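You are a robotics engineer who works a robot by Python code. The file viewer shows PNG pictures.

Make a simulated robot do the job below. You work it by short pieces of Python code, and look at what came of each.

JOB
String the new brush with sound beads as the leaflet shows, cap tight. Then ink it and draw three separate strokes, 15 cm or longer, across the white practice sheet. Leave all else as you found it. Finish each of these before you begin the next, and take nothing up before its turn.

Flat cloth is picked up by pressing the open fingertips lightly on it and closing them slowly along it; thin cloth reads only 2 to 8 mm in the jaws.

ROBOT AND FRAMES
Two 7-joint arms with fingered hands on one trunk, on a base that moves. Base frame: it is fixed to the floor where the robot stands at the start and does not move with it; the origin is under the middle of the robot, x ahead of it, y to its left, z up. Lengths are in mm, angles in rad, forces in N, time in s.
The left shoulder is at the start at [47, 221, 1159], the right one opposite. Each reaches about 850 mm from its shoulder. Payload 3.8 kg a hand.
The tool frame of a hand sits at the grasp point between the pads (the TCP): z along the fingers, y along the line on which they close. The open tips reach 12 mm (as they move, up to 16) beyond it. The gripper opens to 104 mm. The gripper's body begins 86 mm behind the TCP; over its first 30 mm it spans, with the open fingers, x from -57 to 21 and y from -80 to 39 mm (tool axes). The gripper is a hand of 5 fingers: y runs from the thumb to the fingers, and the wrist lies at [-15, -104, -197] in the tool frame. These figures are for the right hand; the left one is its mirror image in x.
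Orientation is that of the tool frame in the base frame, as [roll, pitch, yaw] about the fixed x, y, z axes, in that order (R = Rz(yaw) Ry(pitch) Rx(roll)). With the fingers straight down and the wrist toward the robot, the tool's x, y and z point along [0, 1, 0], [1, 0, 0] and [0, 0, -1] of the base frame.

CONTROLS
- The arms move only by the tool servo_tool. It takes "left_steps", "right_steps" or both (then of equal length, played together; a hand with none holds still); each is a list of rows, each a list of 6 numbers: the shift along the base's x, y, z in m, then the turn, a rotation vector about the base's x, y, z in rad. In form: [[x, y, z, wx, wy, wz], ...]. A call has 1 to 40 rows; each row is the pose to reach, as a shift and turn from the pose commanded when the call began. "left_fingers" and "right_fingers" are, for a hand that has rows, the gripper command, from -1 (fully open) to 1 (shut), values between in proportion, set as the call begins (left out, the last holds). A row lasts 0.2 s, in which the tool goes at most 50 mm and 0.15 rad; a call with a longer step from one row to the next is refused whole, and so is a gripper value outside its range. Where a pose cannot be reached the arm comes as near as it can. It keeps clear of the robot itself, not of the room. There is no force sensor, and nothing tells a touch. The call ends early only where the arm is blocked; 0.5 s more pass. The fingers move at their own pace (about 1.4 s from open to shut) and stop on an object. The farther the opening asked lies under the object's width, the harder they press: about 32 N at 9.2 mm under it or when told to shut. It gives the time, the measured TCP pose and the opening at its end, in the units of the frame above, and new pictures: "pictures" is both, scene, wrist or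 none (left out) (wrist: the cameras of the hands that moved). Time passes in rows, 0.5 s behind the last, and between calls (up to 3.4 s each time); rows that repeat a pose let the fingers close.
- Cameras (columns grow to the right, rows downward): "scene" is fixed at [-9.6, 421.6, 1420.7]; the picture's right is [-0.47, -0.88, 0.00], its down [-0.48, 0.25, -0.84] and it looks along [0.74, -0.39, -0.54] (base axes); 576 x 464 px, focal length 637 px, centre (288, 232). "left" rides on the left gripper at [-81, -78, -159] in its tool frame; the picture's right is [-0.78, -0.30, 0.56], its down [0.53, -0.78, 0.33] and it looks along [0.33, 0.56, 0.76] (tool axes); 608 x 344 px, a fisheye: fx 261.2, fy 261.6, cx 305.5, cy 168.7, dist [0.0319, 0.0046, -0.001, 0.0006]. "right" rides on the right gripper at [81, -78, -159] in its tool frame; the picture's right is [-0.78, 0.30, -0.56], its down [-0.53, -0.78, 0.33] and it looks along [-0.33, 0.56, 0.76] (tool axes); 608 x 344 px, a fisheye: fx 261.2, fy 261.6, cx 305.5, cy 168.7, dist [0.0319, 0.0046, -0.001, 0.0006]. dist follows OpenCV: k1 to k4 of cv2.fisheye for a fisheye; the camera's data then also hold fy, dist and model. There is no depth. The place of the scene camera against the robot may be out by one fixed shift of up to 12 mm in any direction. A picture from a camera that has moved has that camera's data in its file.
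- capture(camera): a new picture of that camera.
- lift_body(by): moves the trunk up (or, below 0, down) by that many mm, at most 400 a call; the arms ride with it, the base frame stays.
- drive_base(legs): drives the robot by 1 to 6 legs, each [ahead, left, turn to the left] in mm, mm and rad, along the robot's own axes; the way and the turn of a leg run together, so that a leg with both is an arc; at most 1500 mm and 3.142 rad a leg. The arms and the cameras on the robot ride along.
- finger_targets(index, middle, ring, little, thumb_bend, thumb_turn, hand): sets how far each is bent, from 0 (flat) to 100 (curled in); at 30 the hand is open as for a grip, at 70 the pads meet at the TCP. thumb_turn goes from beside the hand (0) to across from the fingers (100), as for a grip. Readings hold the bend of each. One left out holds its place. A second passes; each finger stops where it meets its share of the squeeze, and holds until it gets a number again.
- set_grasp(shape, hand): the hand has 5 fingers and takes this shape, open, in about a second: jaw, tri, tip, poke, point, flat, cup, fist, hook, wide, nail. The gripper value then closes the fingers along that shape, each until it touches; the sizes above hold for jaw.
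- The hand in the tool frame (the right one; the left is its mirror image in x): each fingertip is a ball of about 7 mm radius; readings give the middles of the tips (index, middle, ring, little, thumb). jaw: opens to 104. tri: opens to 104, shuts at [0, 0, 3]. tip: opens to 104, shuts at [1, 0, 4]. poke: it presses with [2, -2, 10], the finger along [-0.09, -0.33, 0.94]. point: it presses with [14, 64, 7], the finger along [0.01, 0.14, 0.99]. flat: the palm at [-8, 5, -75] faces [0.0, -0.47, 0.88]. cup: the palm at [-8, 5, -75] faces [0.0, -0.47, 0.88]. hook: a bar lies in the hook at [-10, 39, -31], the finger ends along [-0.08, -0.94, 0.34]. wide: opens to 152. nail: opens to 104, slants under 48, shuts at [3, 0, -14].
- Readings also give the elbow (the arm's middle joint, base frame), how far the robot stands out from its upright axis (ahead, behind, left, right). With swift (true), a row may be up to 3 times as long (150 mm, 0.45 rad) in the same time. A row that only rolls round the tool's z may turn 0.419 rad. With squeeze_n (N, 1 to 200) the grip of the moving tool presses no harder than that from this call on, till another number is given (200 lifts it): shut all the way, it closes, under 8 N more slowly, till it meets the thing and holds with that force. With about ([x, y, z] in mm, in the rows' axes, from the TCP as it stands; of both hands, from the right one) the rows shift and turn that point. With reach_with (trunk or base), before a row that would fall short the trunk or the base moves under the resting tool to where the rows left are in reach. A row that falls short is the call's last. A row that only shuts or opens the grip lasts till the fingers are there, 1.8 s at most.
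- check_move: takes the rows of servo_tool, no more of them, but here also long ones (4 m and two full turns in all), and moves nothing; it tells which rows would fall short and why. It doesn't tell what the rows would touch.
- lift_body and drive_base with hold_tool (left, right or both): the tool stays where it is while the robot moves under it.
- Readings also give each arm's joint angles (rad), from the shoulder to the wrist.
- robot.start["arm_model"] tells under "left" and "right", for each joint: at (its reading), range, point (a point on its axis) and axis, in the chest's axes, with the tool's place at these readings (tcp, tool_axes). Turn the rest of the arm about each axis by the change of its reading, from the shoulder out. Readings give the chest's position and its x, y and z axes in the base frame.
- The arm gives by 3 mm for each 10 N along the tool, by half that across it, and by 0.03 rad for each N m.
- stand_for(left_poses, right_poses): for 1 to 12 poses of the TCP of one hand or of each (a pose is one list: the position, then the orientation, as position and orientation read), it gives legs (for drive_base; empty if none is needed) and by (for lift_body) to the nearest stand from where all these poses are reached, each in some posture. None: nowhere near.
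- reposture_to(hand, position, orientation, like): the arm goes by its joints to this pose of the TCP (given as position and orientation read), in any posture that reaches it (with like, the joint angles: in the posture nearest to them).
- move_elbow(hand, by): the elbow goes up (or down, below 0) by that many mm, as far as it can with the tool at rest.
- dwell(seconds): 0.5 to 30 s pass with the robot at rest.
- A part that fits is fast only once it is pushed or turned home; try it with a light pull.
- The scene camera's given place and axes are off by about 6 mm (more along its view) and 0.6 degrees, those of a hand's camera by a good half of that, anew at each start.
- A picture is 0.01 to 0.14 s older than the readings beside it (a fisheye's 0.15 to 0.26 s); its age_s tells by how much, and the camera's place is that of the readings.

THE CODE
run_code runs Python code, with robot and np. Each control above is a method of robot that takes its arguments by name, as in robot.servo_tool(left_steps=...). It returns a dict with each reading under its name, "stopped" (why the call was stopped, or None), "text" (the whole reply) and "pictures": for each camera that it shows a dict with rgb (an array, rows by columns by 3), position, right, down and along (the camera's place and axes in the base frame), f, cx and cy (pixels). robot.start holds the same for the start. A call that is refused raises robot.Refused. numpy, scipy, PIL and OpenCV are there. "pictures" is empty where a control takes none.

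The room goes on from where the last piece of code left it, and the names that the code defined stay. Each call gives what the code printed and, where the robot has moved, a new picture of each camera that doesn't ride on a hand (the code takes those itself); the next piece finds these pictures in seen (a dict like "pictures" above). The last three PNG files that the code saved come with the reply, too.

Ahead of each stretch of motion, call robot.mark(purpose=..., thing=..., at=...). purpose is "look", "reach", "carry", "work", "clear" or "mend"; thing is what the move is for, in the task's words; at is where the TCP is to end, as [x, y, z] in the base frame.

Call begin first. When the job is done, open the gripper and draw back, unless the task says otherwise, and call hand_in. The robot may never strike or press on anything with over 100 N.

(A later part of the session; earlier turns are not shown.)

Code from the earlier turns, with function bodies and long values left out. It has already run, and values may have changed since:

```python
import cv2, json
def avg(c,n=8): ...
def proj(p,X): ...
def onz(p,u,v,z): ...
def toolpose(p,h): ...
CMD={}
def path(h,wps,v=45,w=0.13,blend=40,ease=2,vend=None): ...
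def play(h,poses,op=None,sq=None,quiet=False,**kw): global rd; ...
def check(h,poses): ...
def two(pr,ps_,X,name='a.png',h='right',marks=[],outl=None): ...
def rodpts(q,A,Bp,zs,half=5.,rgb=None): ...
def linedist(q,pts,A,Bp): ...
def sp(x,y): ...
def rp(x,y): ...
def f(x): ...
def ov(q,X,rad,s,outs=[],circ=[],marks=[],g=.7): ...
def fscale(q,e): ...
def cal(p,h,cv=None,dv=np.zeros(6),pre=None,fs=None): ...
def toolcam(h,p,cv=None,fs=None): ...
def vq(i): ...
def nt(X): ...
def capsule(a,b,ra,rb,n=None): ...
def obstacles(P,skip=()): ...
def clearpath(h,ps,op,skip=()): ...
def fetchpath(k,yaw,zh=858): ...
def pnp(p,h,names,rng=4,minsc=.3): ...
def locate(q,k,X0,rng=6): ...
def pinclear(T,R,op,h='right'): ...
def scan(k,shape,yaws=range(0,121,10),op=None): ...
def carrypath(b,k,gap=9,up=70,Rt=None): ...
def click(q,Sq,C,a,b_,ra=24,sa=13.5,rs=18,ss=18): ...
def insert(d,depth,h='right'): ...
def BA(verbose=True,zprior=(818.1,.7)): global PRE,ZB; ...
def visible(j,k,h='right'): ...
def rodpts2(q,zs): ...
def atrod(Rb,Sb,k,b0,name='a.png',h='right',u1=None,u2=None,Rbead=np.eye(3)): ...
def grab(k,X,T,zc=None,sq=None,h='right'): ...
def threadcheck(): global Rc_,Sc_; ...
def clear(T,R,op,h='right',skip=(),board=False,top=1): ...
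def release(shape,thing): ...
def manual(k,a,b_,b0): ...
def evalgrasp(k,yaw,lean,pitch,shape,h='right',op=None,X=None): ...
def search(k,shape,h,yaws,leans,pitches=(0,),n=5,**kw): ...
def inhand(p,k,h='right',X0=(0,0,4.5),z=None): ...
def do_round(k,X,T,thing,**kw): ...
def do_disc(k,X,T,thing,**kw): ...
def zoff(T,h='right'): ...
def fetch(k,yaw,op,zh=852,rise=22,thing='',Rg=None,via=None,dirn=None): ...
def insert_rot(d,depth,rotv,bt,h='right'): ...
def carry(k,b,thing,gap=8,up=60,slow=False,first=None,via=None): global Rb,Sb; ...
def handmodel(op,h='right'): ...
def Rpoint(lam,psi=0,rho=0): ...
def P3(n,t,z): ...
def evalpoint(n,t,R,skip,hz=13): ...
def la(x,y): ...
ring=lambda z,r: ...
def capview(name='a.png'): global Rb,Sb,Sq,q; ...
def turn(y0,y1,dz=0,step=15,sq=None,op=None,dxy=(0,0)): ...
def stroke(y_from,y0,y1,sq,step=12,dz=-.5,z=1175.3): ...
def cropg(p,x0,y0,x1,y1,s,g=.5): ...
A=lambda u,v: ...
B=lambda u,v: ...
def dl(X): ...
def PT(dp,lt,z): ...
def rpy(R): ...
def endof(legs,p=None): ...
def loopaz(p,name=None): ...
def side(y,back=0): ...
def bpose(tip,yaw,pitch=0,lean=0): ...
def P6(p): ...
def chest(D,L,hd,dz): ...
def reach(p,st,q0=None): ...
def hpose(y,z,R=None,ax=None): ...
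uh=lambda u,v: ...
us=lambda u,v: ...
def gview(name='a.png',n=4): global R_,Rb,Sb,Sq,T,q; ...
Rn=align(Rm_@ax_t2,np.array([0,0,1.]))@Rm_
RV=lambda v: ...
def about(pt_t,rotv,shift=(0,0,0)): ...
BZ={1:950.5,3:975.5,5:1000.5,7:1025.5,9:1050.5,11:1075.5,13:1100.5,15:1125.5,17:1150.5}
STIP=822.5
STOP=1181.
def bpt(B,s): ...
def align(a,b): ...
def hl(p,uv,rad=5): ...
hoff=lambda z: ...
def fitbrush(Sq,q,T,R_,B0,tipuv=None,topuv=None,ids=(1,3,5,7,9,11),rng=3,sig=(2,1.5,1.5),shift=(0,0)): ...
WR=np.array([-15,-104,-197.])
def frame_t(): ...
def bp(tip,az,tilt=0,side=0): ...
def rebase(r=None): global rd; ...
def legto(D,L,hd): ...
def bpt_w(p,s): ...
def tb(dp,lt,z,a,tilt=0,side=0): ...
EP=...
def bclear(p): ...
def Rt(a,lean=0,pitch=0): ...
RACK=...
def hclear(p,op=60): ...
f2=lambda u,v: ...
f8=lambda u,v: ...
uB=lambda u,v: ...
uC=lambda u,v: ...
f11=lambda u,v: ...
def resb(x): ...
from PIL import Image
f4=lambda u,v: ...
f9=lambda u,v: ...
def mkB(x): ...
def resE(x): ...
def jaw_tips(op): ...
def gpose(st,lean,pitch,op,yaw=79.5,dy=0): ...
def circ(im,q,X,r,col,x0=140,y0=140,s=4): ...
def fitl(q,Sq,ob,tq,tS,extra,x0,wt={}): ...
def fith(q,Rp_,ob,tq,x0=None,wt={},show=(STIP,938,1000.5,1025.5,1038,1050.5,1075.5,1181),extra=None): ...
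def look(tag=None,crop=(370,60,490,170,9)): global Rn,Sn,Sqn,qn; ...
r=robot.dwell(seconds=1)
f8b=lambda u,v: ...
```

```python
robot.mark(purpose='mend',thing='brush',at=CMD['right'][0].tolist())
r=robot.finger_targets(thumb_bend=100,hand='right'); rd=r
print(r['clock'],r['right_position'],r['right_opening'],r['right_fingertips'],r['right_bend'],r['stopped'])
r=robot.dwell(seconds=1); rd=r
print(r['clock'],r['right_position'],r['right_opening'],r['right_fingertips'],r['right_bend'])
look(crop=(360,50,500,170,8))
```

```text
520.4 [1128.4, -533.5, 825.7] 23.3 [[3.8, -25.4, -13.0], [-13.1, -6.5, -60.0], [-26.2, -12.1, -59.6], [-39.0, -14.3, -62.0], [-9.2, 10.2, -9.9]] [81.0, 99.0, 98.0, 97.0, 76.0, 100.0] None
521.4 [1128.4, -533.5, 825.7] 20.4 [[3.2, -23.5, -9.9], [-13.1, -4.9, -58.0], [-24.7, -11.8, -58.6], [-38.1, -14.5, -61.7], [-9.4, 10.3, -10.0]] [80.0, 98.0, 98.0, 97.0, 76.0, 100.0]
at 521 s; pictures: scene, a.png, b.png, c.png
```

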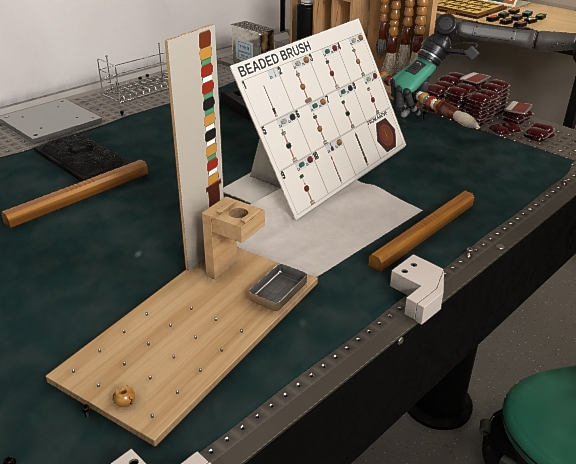

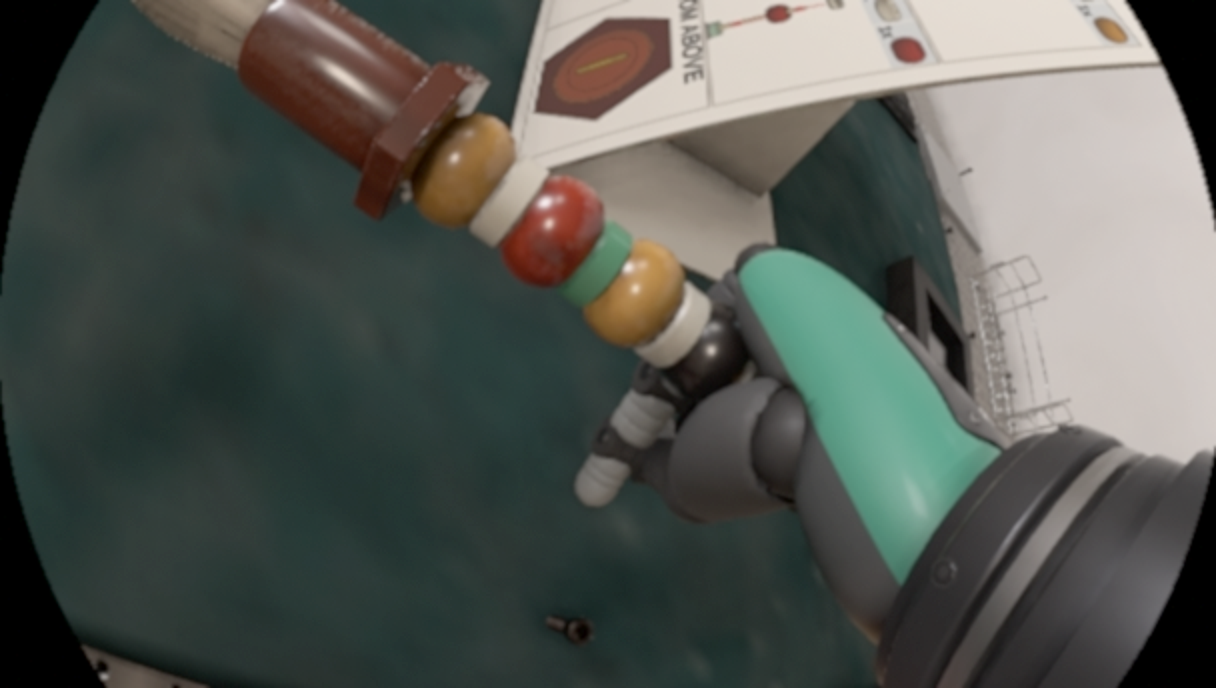

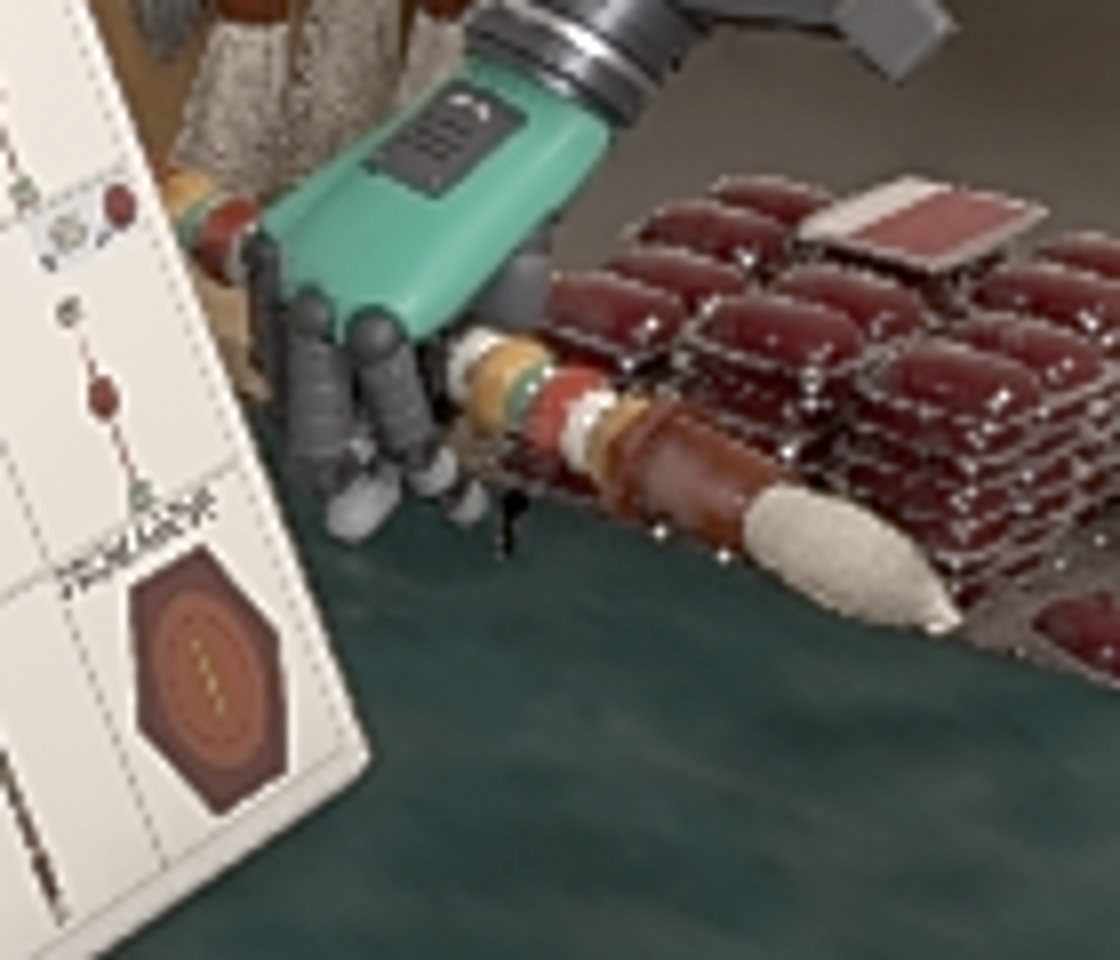

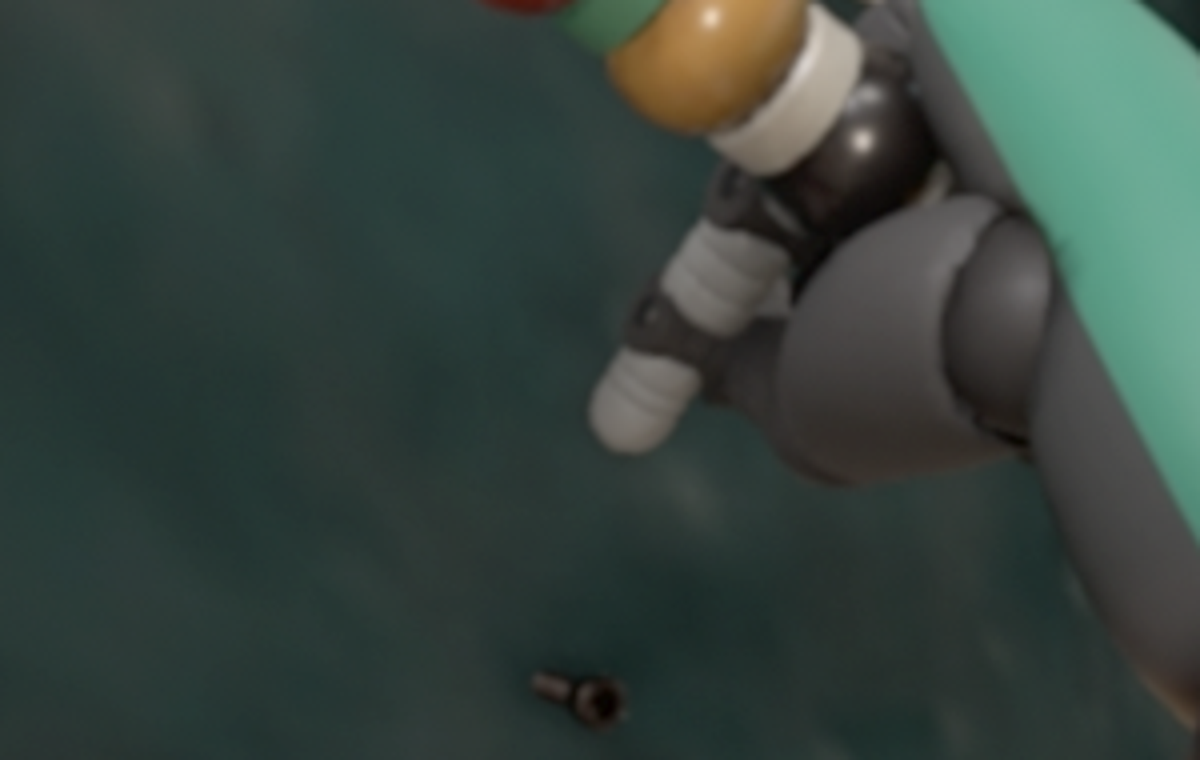

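```python
BT,BW=fith(qn,Rn,{1:f2(464,170),3:f2(553,231),5:f2(634,293),7:f2(712,349)},None,x0=np.r_[0,10,-55,0,0.],wt={7:1.5},extra=[(Sqn,STIP,f8b(958,624),1),(Sqn,1000.5,f8b(510,382),1),(Sqn,975.5,f8b(567,408),1),(Sqn,1125.5,f8b(230,238),1)],show=(STIP,938,1038,1181))
R0n=Rn; 
def gp(dp,lt,z,a,lean,pitch):
    R=Rt(a,lean,pitch); return (PT(dp,lt,z)-R@bpt(BT,STIP),R)
def tipof(p): return dl(p[0]+p[1]@bpt(BT,STIP))
def bcl(p):
    ss=np.linspace(STIP,STOP,37); P=np.array([dl(p[0]+p[1]@bpt(BT,s_)) for s_ in ss]); rad=np.where(ss<860,(ss-STIP)*.37+1,np.where(abs(ss-938)<8,22,15))
    return [int((np.linalg.norm(P[:,None]-O[None],axis=2).min(1)-rad).min()) for O in(EP,RACK)]+[int((P[:,2]-rad*np.sqrt(1-(p[1]@BT[1])[2]**2)-803).min())]
def report(ps,step=3):
    for p in ps[::step]+[ps[-1]]: print('tip',tipof(p).round(0),'wrist',dl(p[0]+p[1]@WR).round(0),hclear(p,0),bcl(p))
print(tipof(CMD['right']))
wp=[gp(290,-790,840,82,25,-5),gp(400,-800,826,86,58,-10),gp(520,-800,824,90,90,-15)]
ps=path('right',wp,v=22,w=.09,blend=60,ease=3); print(len(ps)); report(ps); print(check('right',ps))
wp2=[gp(640,-790,845,95,102,-20),gp(745,-745,845,98,110,-22),gp(748,-744,816,98,110,-22)]
ps2=path('right',wp+wp2,v=40,w=.14,blend=30,ease=1); report(ps2[-9:],2); print(check('right',ps2))
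```

```text
[  2.96   3.1  -68.99  -0.02  -0.02] [ 0.8 -0.3 -0.9  1.2  0.5 -0.4 -1.5 -0.6  1.   0.   0.3 -0.1  0.6  0.6  0.7 -0.6]
822.5 tool [218.37   7.39 -64.72] table [ 230.29 -777.57  882.14]
938 tool [102.92   5.09 -67.  ] table [ 342.98 -802.07  888.39]
1038 tool [  2.96   3.1  -68.99] table [ 440.56 -823.29  893.8 ]
1181 tool [-139.99    0.25  -71.82] table [ 580.09 -853.63  901.54]
[ 231.68 -776.34  881.76]
21
tip [ 234. -777.  880.] wrist [ 434. -925. 1029.] [(69, 'easel', 'index'), (18, 'rack', 'wrist'), (11, 'felt', 'index')] [78, 110, 63]
tip [ 258. -782.  860.] wrist [ 430. -917. 1052.] [(72, 'easel', 'index'), (29, 'rack', 'wrist'), (35, 'felt', 'index')] [72, 120, 53]
tip [ 297. -789.  839.] wrist [ 418. -906. 1075.] [(73, 'easel', 'palm'), (48, 'rack', 'wrist'), (72, 'felt', 'index')] [67, 131, 35]
tip [ 343. -794.  828.] wrist [ 402. -895. 1094.] [(71, 'easel', 'palm'), (72, 'rack', 'wrist'), (116, 'felt', 'index')] [64, 137, 24]
tip [ 396. -798.  822.] wrist [ 386. -887. 1099.] [(69, 'easel', 'palm'), (97, 'rack', 'wrist'), (159, 'felt', 'index')] [66, 138, 18]
tip [ 451. -799.  818.] wrist [ 370. -880. 1085.] [(66, 'easel', 'palm'), (101, 'rack', 'cam'), (152, 'felt', 'cam')] [79, 140, 14]
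tip [ 505. -800.  821.] wrist [ 363. -875. 1064.] [(64, 'easel', 'palm'), (93, 'rack', 'cam'), (133, 'felt', 'cam')] [89, 143, 18]
tip [ 520. -800.  824.] wrist [ 363. -873. 1057.] [(63, 'easel', 'palm'), (92, 'rack', 'cam'), (129, 'felt', 'cam')] [91, 144, 20]
every row is in reach
right fingertips at the last pose, as now bent (base frame): [[1247.0, -515.0, 1039.0], [1199.0, -498.0, 1056.0], [1198.0, -505.0, 1068.0], [1195.0, -508.0, 1081.0], [1247.0, -482.0, 1053.0]]
tip [ 432. -799.  819.] wrist [ 376. -882. 1092.] [(68, 'easel', 'palm'), (104, 'rack', 'wrist'), (159, 'felt', 'cam')] [76, 139, 15]
tip [ 491. -800.  819.] wrist [ 364. -876. 1069.] [(65, 'easel', 'palm'), (95, 'rack', 'cam'), (137, 'felt', 'cam')] [86, 142, 16]
tip [ 594. -794.  836.] wrist [ 409. -870. 1046.] [(70, 'easel', 'palm'), (91, 'rack', 'wrist'), (123, 'felt', 'cam')] [89, 156, 32]
tip [ 701. -764.  844.] wrist [ 485. -846. 1021.] [(72, 'easel', 'wrist'), (90, 'rack', 'wrist'), (106, 'felt', 'cam')] [121, 185, 41]
tip [ 748. -744.  816.] wrist [ 523. -830.  979.] [(69, 'easel', 'wrist'), (98, 'rack', 'wrist'), (68, 'felt', 'cam')] [130, 199, 12]
tip [ 748. -744.  816.] wrist [ 523. -830.  979.] [(69, 'easel', 'wrist'), (98, 'rack', 'wrist'), (68, 'felt', 'cam')] [130, 199, 12]
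every row is in reach
right fingertips at the last pose, as now bent (base frame): [[1382.0, -428.0, 1032.0], [1330.0, -413.0, 1035.0], [1326.0, -422.0, 1045.0], [1319.0, -426.0, 1056.0], [1375.0, -397.0, 1049.0]]
at 521 s; pictures: scene
```

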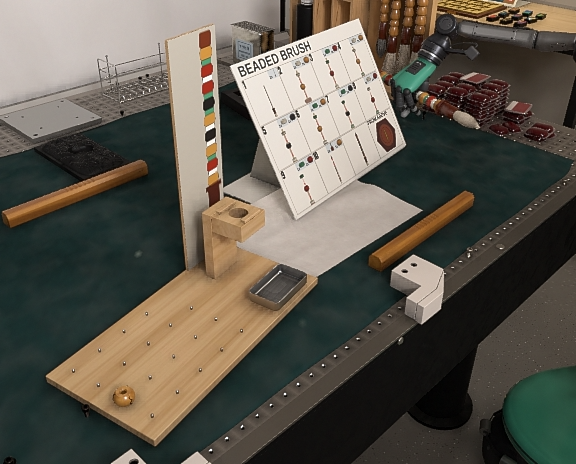

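```python
robot.mark(purpose='carry',thing='brush',at=ps[-1][0].tolist())
r=play('right',ps)
print(r['right_shape'],r['right_fingertips'],r['right_bend'])
look(crop=(300,0,500,160,5))
```

```text
t=525.9 rows=21 pos=[1258.8 -492.4 1042.7] err=[ 2.88 -1.26  0.33] rot=[-2.38 -4.17  0.31] open=36.5 tips=[8.8, -28.9, -17.3],[-2.4, 20.9, -18.9] stopped=None
fingers [[8.8, -28.9, -17.3], [-18.0, -18.9, -58.5], [-29.0, -13.9, -61.8], [-41.1, -14.3, -65.3], [-2.4, 20.9, -18.9]] [83.0, 100.0, 99.0, 98.0, 85.0, 100.0]
at 526 s; pictures: scene, a.png, b.png, c.png
```

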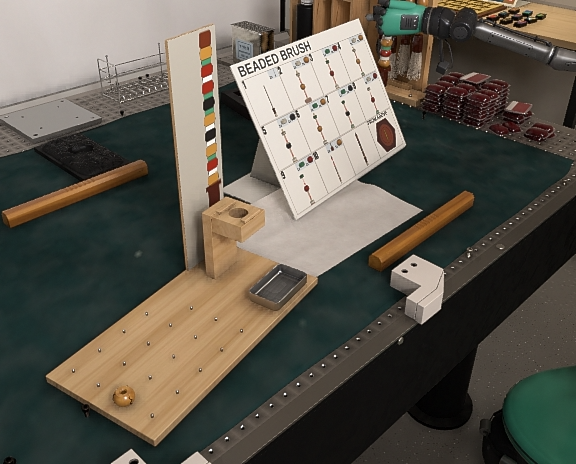

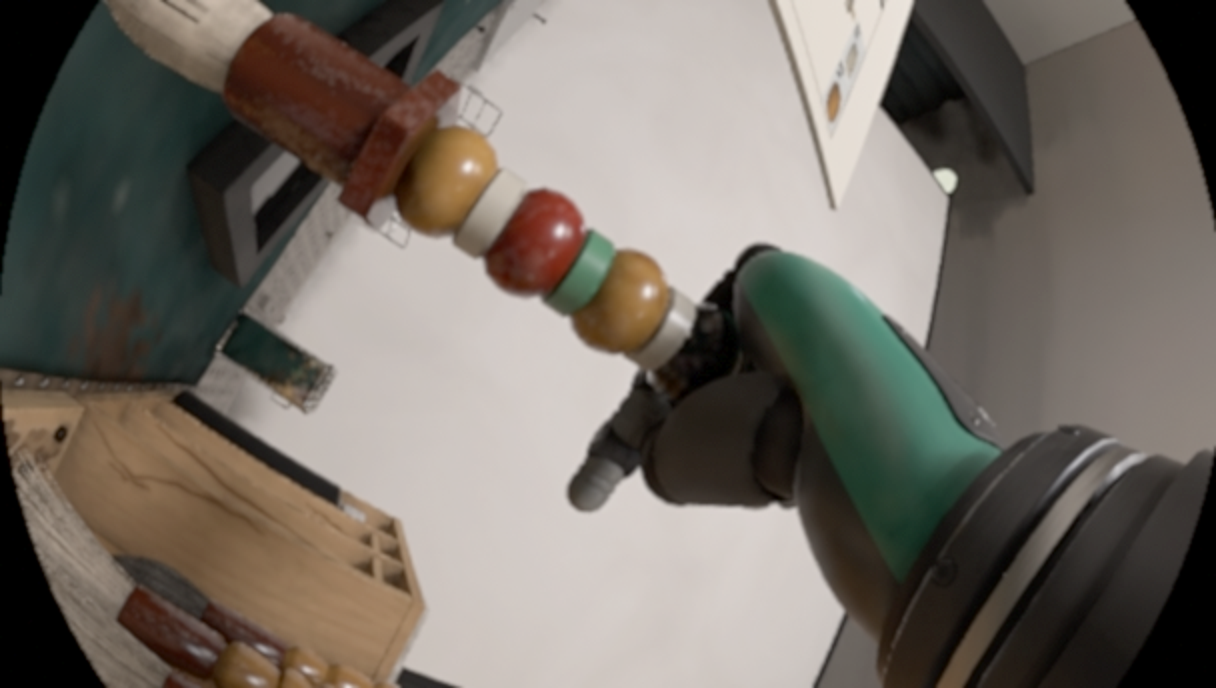

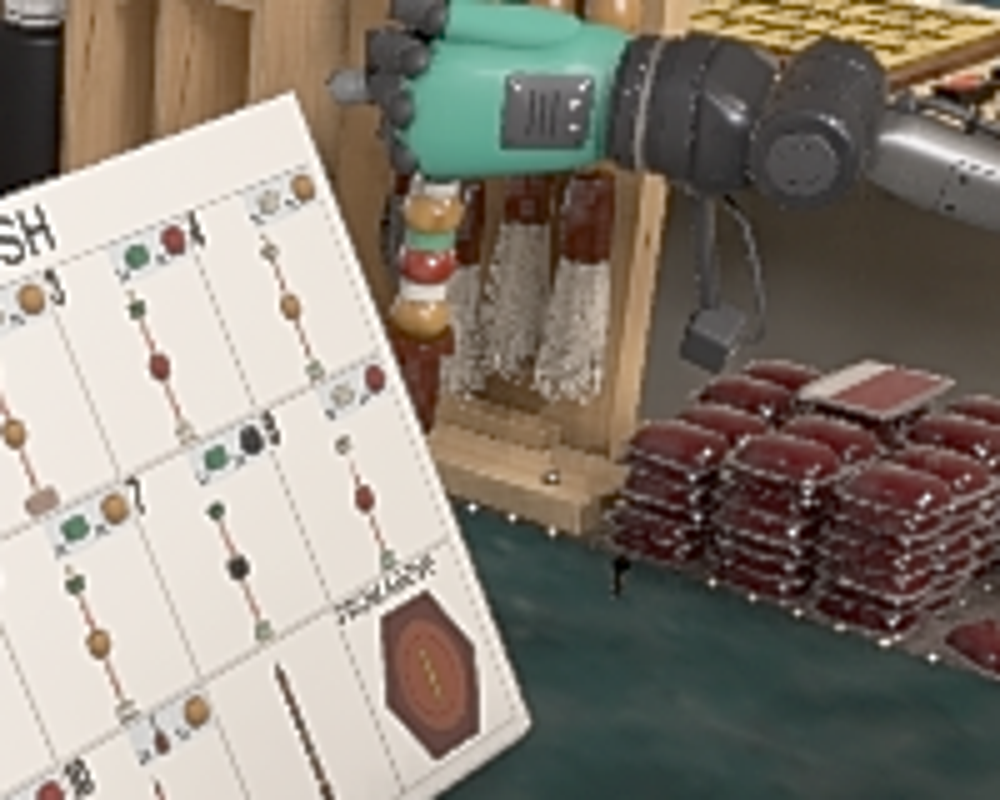

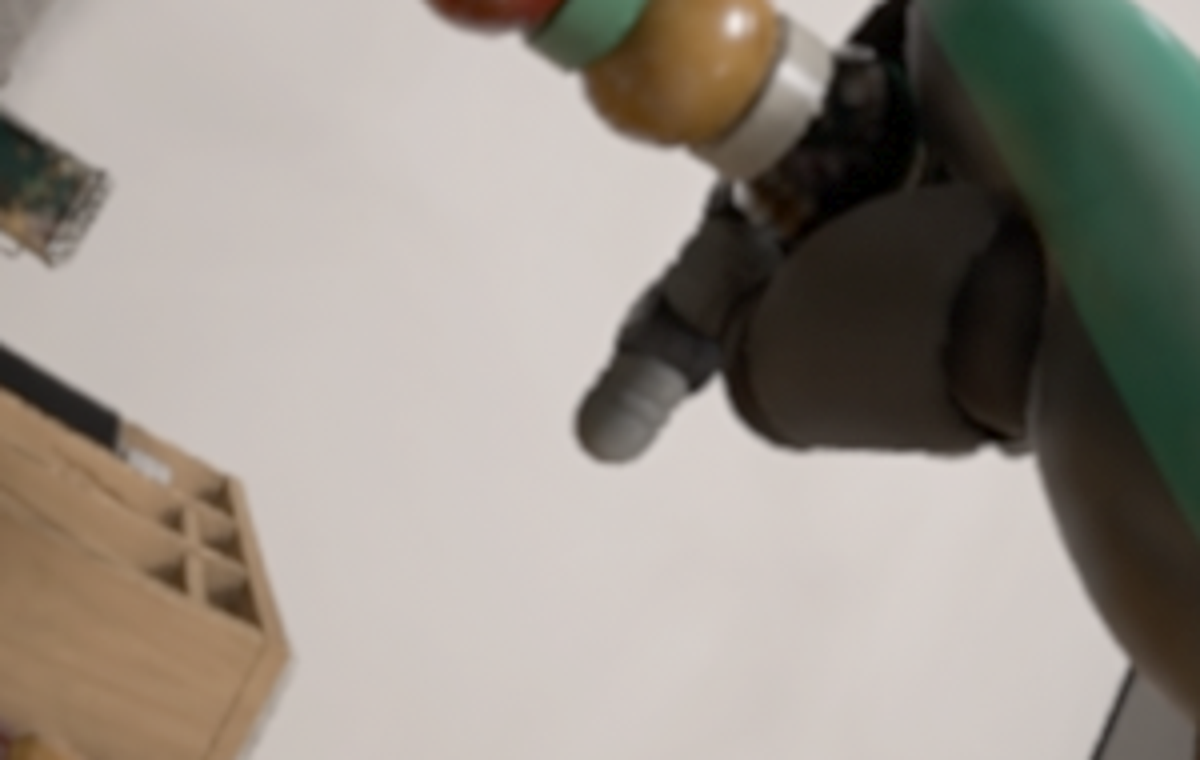

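```python
f5=lambda u,v:(300+u/5-.4,v/5-.4)
BT,BW=fith(qn,Rn,{1:f2(447,180),3:f2(535,242),5:f2(620,301)},None,x0=np.r_[0,10,-55,0,0.],extra=[(Sqn,950.5,f5(423,314),1),(Sqn,975.5,f5(428,263),1),(Sqn,1000.5,f5(433,210),1)],show=(STIP,938,1038,1181))
R1n=Rn
r=robot.dwell(seconds=4); rd=r; print(r['clock'],r['right_fingertips'],r['right_bend'])
look(crop=(300,0,500,160,5))
d=np.abs(Rn['rgb'].astype(int)-R1n['rgb']).sum(2); print(d.mean(),(d>60).sum())
Image.fromarray(np.vstack([cropg(R1n,40,0,440,260,2,.7),cropg(Rn,40,0,440,260,2,.7)])).save('c.png')
```

```text
[  4.95  -0.05 -67.38  -0.02  -0.03] [-0.1  0.2  0.3 -0.5 -0.3  0.1 -0.  -0.4  0.3 -0.6  0.6 -0.6]
822.5 tool [220.3    3.77 -60.41] table [ 524.31 -806.79  821.09]
938 tool [104.88   1.72 -64.15] table [ 520.1  -807.39  936.51]
1038 tool [  4.95  -0.05 -67.38] table [ 516.44 -807.92 1036.44]
1181 tool [-137.95   -2.59  -72.  ] table [ 511.22 -808.67 1179.35]
530.3 [[4.8, -23.1, -10.2], [-17.8, -14.4, -66.1], [-31.2, -11.1, -60.6], [-42.1, -13.4, -61.9], [-10.2, 10.1, -11.0]] [80.0, 100.0, 98.0, 97.0, 75.0, 100.0]
14.71827666003672 9392
at 530 s; pictures: scene, a.png, b.png, c.png
```

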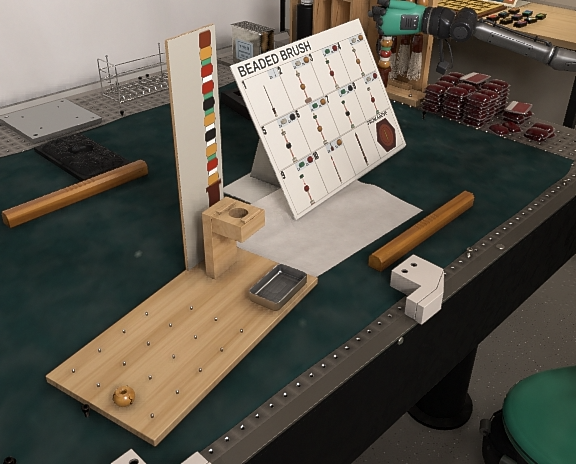

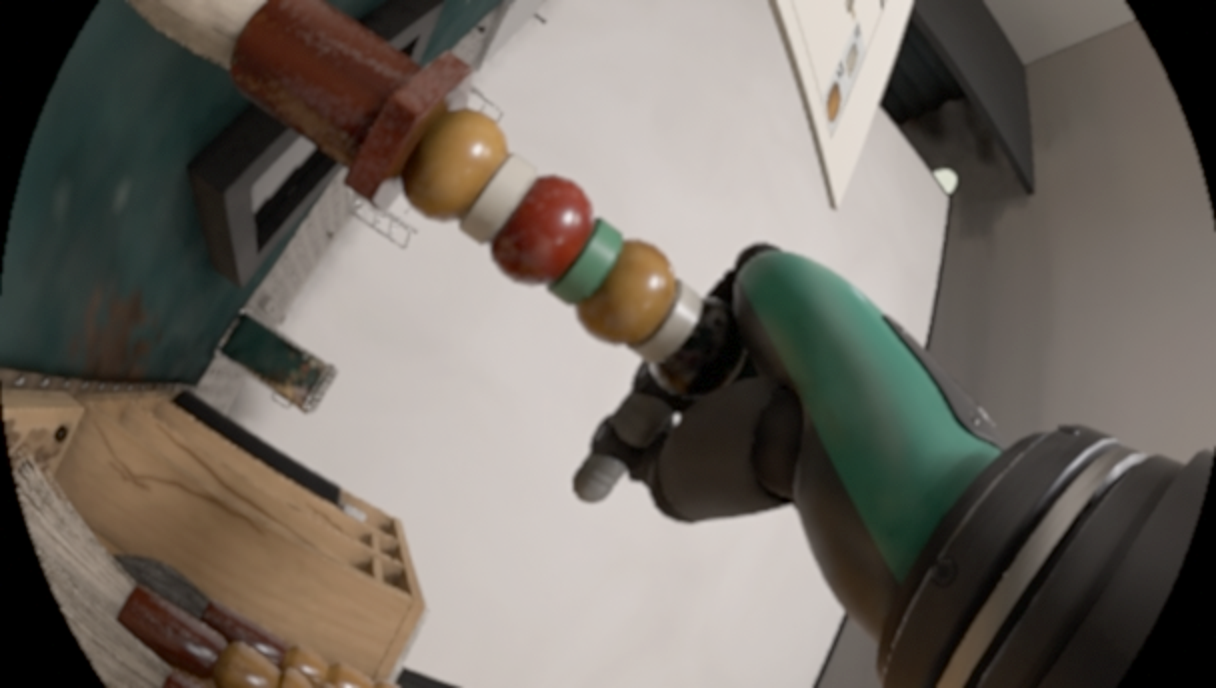

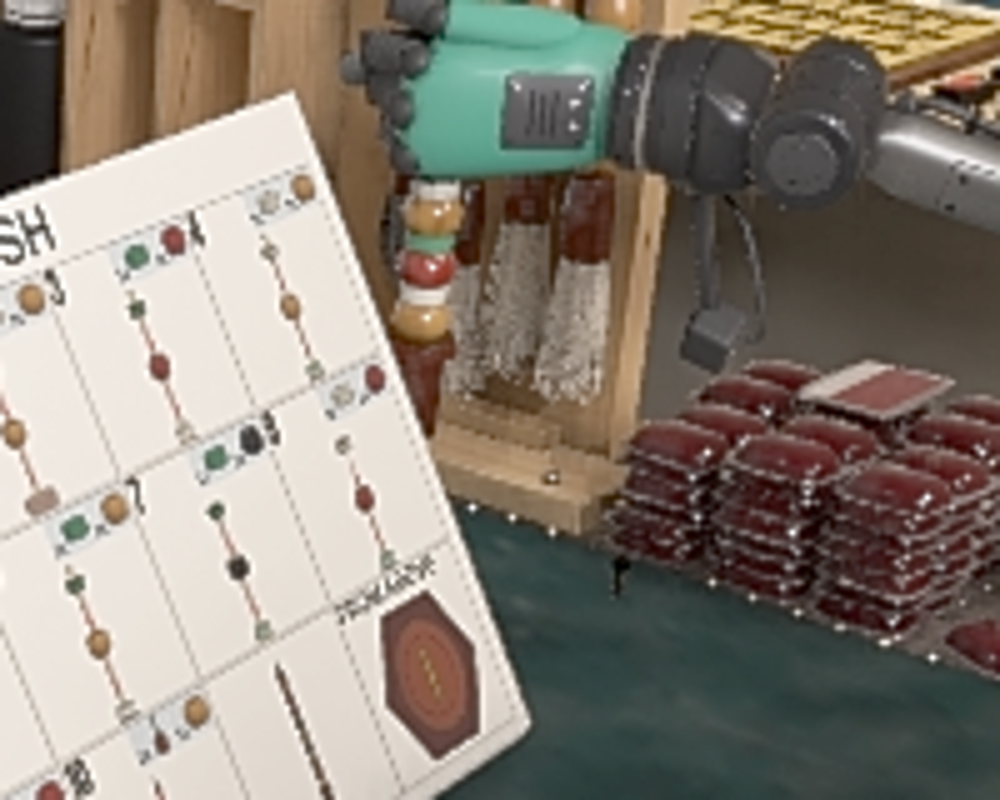

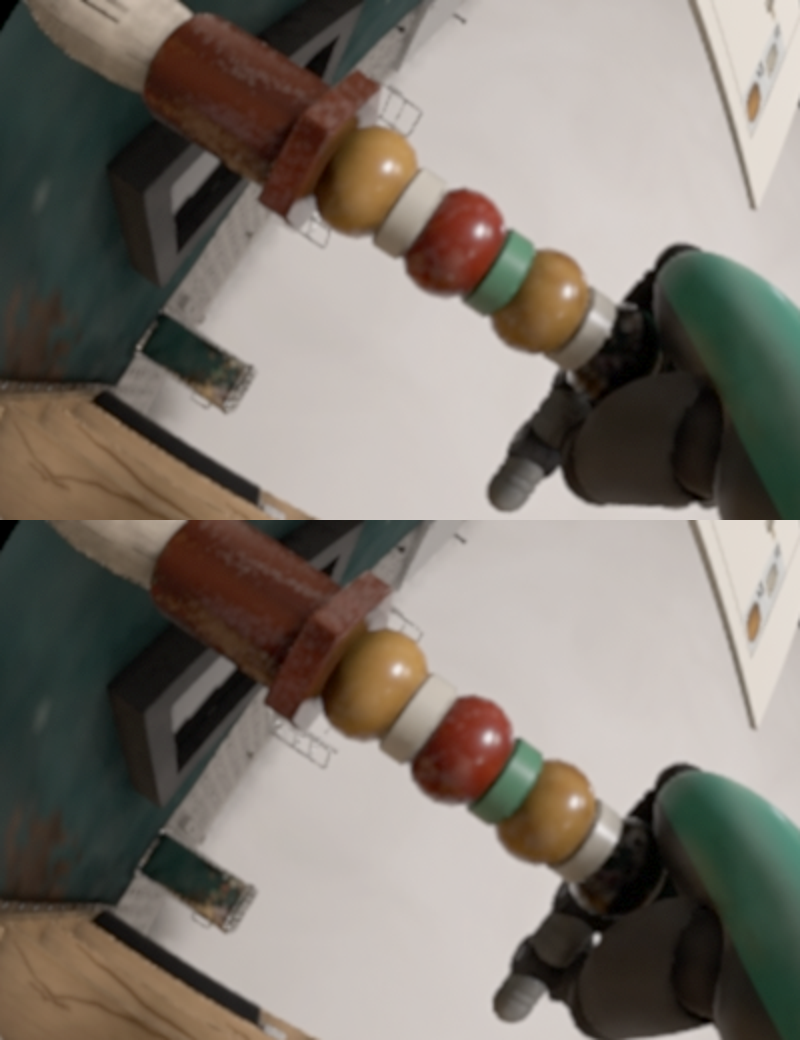

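```python
def autofit(Rp_,show=(STIP,1038),extra=None):
    # bead centres from the colour blobs of the red bead 3, ambers 1 and 5 and the green disc
    q=cal(Rp_,'right'); Tr,Rr=toolpose(Rp_,'right'); im=Rp_['rgb'].astype(float)
    out={}
    for i,test in((3,lambda a:(a[...,0]>2.2*a[...,1])&(a[...,0]>35)),(988,lambda a:(a[...,1]>1.35*a[...,0])&(a[...,1]>25))):
        uv=proj(q,Tr+Rr@bpt(BT,BZ.get(i,i))); u0,v0=np.round(uv).astype(int); w=36
        m=test(im[max(v0-w,0):v0+w,u0-w:u0+w]).astype(np.uint8); m=cv2.morphologyEx(m,cv2.MORPH_CLOSE,np.ones((5,5),np.uint8))
        n,l,st,c=cv2.connectedComponentsWithStats(m); k=1+np.argmax(st[1:,4]); out[i]=(c[k]+[u0-w,max(v0-w,0)]).round(1),st[k,4]
    return out
print(autofit(R0n),autofit(R1n),autofit(Rn),sep='\n')
for i in range(4):
    r=robot.dwell(seconds=1); rd=r; p=robot.capture(camera='right')['pictures']['right']; print(r['clock'],r['right_bend'],r['right_fingertips'],autofit(p))
```

```text
{3: (array([274.8, 119.3]), np.int32(1427)), 988: (array([281.9, 149.2]), np.int32(1621))}
{3: (array([267.9, 122. ]), np.int32(1500)), 988: (array([294.1, 134.6]), np.int32(449))}
{3: (array([271.9, 115.5]), np.int32(1504)), 988: (array([294.5, 135.2]), np.int32(268))}
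531.3 [79.0, 100.0, 98.0, 97.0, 74.0, 100.0] [[4.3, -20.8, -9.5], [-16.9, -14.3, -66.1], [-30.3, -12.0, -59.0], [-40.4, -13.0, -62.7], [-10.2, 10.1, -11.0]] {3: (array([273.5, 112.5]), np.int32(1474)), 988: (array([298.3, 126.8]), np.int32(383))}
532.3 [78.0, 100.0, 97.0, 97.0, 75.0, 100.0] [[3.9, -19.8, -8.4], [-16.2, -12.5, -66.0], [-29.2, -12.9, -58.1], [-40.4, -13.1, -62.2], [-9.1, 9.7, -10.5]] {3: (array([273.5, 111.8]), np.int32(1472)), 988: (array([298.3, 125.7]), np.int32(404))}
533.3 [78.0, 100.0, 97.0, 97.0, 75.0, 100.0] [[4.6, -19.8, -7.3], [-16.5, -13.0, -66.9], [-27.6, -13.1, -56.6], [-40.4, -13.1, -62.2], [-9.1, 9.7, -10.5]] {3: (array([273.3, 111.1]), np.int32(1494)), 988: (array([298.2, 125.1]), np.int32(398))}
534.3 [78.0, 100.0, 97.0, 97.0, 75.0, 100.0] [[4.0, -17.5, -5.6], [-16.5, -13.0, -66.9], [-27.6, -13.1, -56.6], [-38.5, -13.7, -61.9], [-8.2, 10.0, -10.9]] {3: (array([273.2, 110.4]), np.int32(1461)), 988: (array([298.5, 124.2]), np.int32(389))}
at 534 s; pictures: scene
```

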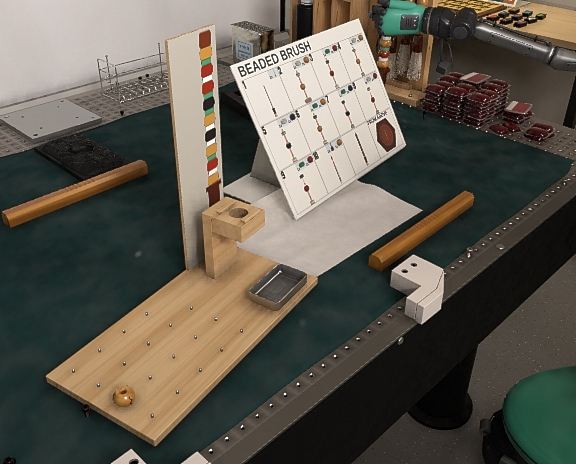

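```python
robot.mark(purpose='mend',thing='brush',at=CMD['right'][0].tolist())
r=robot.finger_targets(thumb_bend=32,hand='right'); rd=r
p=robot.capture(camera='right')['pictures']['right']; print(r['clock'],r['right_bend'],r['right_fingertips'],autofit(p))
r=robot.finger_targets(index=100,middle=100,ring=100,little=100,hand='right'); rd=r
p=robot.capture(camera='right')['pictures']['right']; print(r['clock'],r['right_bend'],r['right_fingertips'],autofit(p))
for i in range(3):
    r=robot.dwell(seconds=1.5); rd=r; p=robot.capture(camera='right')['pictures']['right']; print(r['clock'],r['right_bend'],r['right_fingertips'],autofit(p))
look(crop=(300,0,500,160,5))
```

```text
535.3 [78.0, 100.0, 96.0, 96.0, 31.0, 100.0] [[2.6, -18.8, -8.3], [-12.7, -14.4, -61.7], [-25.7, -13.8, -55.5], [-38.1, -13.7, -61.7], [-12.6, -55.3, 2.6]] {3: (array([271.8, 109.6]), np.int32(1456)), 988: (array([297.1, 123.3]), np.int32(405))}
536.6 [78.0, 99.0, 98.0, 97.0, 33.0, 100.0] [[3.8, -11.2, -8.5], [-11.8, -7.0, -55.9], [-23.6, -13.7, -59.2], [-38.0, -14.1, -62.8], [-11.5, -55.1, 1.1]] {3: (array([269.4, 107.1]), np.int32(1266)), 988: (array([292.2, 121. ]), np.int32(442))}
538.1 [88.0, 100.0, 98.0, 97.0, 33.0, 100.0] [[3.9, -18.3, -32.9], [-9.9, -7.2, -56.4], [-23.6, -13.7, -59.2], [-37.0, -13.6, -62.0], [-11.5, -55.1, 1.1]] {3: (array([270.2, 106.1]), np.int32(1245)), 988: (array([292.9, 120.1]), np.int32(445))}
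539.6 [96.0, 100.0, 97.0, 97.0, 33.0, 100.0] [[4.8, -10.6, -52.1], [-11.1, -7.1, -56.6], [-25.4, -13.4, -58.0], [-36.3, -13.6, -61.8], [-11.5, -55.1, 1.1]] {3: (array([270. , 106.5]), np.int32(1238)), 988: (array([292.8, 120.1]), np.int32(428))}
541.1 [98.0, 99.0, 97.0, 97.0, 32.0, 100.0] [[5.5, -6.7, -54.7], [-9.6, -7.9, -56.9], [-23.9, -13.0, -58.4], [-36.6, -13.8, -62.3], [-14.3, -55.2, 0.4]] {3: (array([270.9, 104.9]), np.int32(1231)), 988: (array([294.2, 118. ]), np.int32(447))}
at 541 s; pictures: scene, a.png, b.png, c.png
```

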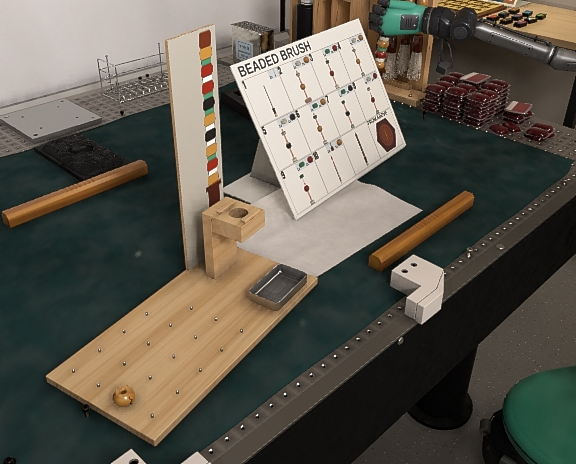

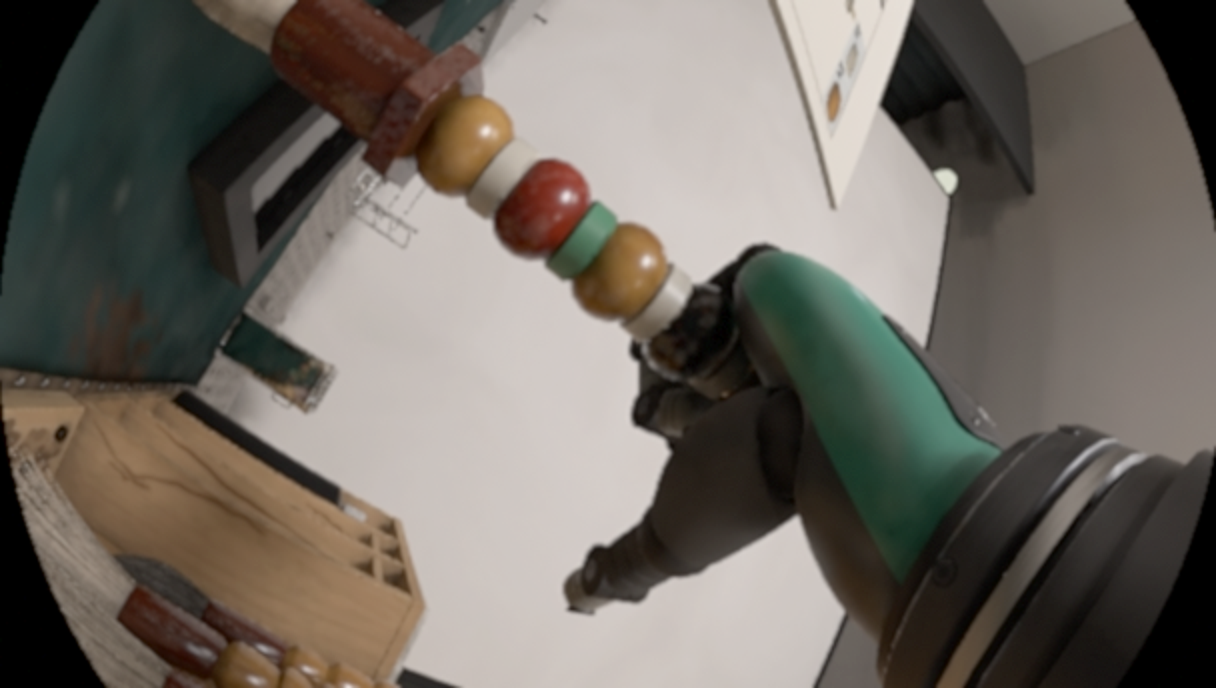

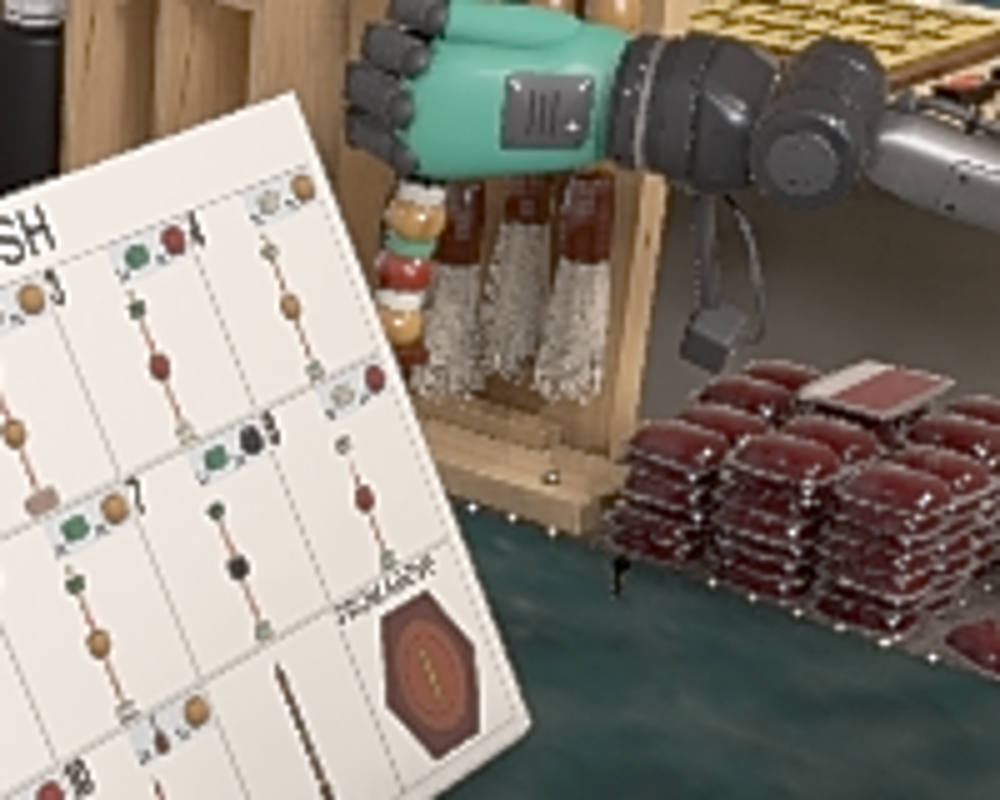

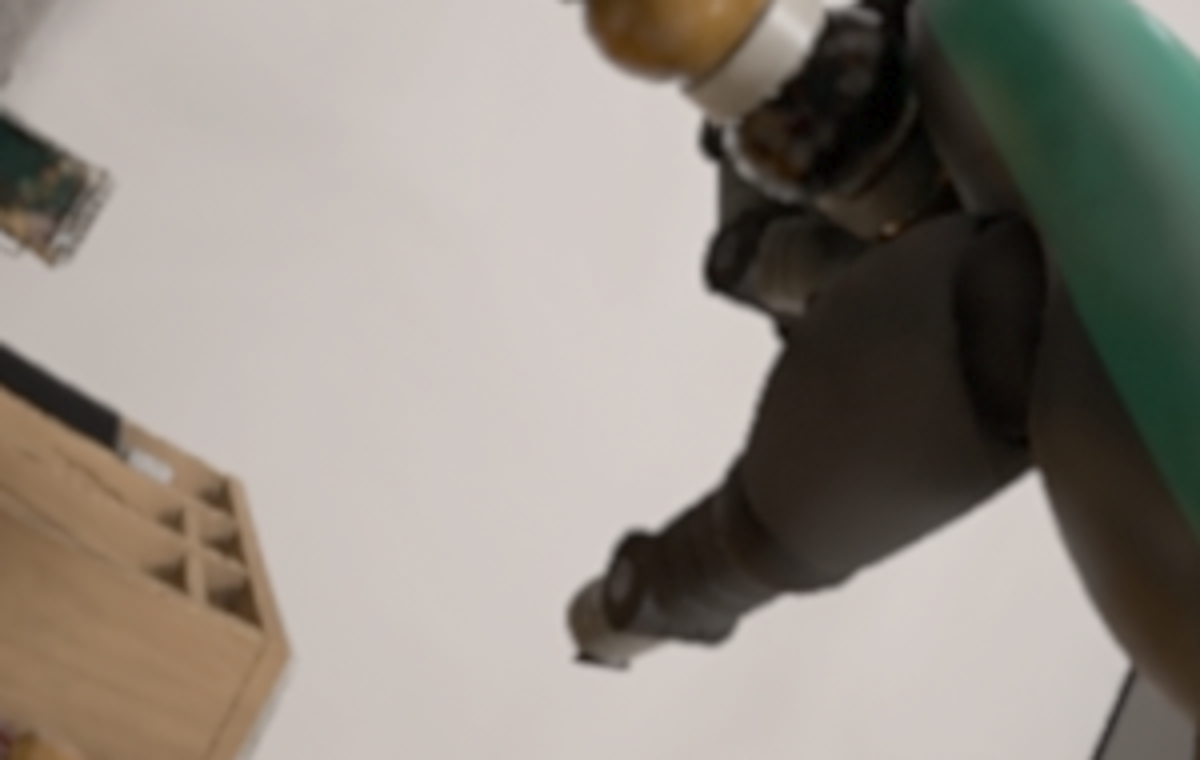

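```python
BT,BW=fith(qn,Rn,{1:f2(465,144),3:f2(542,207),5:f2(620,271)},None,x0=np.r_[0,10,-55,0,0.],extra=[(Sqn,950.5,f5(397,320),1.5),(Sqn,975.5,f5(406,269),1),(Sqn,1000.5,f5(416,214),1)],show=(STIP,938,1038,1075,1181))
R2n=Rn; print(autofit(Rn))
for i in range(2):
    r=robot.dwell(seconds=2.5); rd=r; p=avg('right',3); print(r['clock'],r['right_bend'],r['right_fingertips'],autofit(p))
# inkstone from this view
for u,v in[(188,168),(237,283),(251,180),(256,257),(222,186)]: print((u,v),[dl(onz(qn,*f2(u,v),z))[:2].round(0) for z in(803,824,833)])
Image.fromarray(cropg(Rn,80,0,280,160,6,.6)).save('c.png')
```

```text
[  8.05   4.67 -67.17  -0.12  -0.04] [-0.   0.2  0.6  0.  -0.6 -0.2  0.1  0.1  0.5 -0.1  0.8  0.2]
822.5 tool [221.74  30.83 -57.71] table [ 533.85 -781.54  819.58]
938 tool [107.21  16.81 -62.78] table [ 525.28 -793.3   934.16]
1038 tool [  8.05   4.67 -67.17] table [ 517.86 -803.49 1033.37]
1075 tool [-28.64   0.18 -68.8 ] table [ 515.12 -807.25 1070.07]
1181 tool [-133.76  -12.69  -73.45] table [ 507.25 -818.05 1175.23]
{3: (array([271. , 104.2]), np.int32(1280)), 988: (array([294.1, 118.2]), np.int32(442))}
543.6 [98.0, 99.0, 97.0, 97.0, 33.0, 100.0] [[5.5, -6.7, -54.7], [-10.8, -7.3, -56.0], [-23.4, -12.9, -59.4], [-36.6, -13.8, -62.3], [-14.3, -55.2, 0.4]] {3: (array([271. , 104.1]), np.int32(1285)), 988: (array([294. , 118.2]), np.int32(443))}
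546.1 [98.0, 99.0, 97.0, 97.0, 33.0, 100.0] [[5.5, -6.7, -54.7], [-10.8, -7.3, -56.0], [-23.4, -13.9, -58.9], [-36.6, -13.8, -62.3], [-14.3, -55.2, 0.4]] {3: (array([271. , 104.1]), np.int32(1279)), 988: (array([294.2, 118. ]), np.int32(437))}
(188, 168) [array([ 698., -807.]), array([ 659., -814.]), array([ 642., -817.])]
(237, 283) [array([ 910., -829.]), array([ 843., -833.]), array([ 814., -835.])]
(251, 180) [array([ 785., -772.]), array([ 735., -783.]), array([ 713., -788.])]
(256, 257) [array([ 913., -799.]), array([ 845., -807.]), array([ 816., -811.])]
(222, 186) [array([ 752., -794.]), array([ 706., -803.]), array([ 686., -806.])]
at 546 s; pictures: scene, c.png
```

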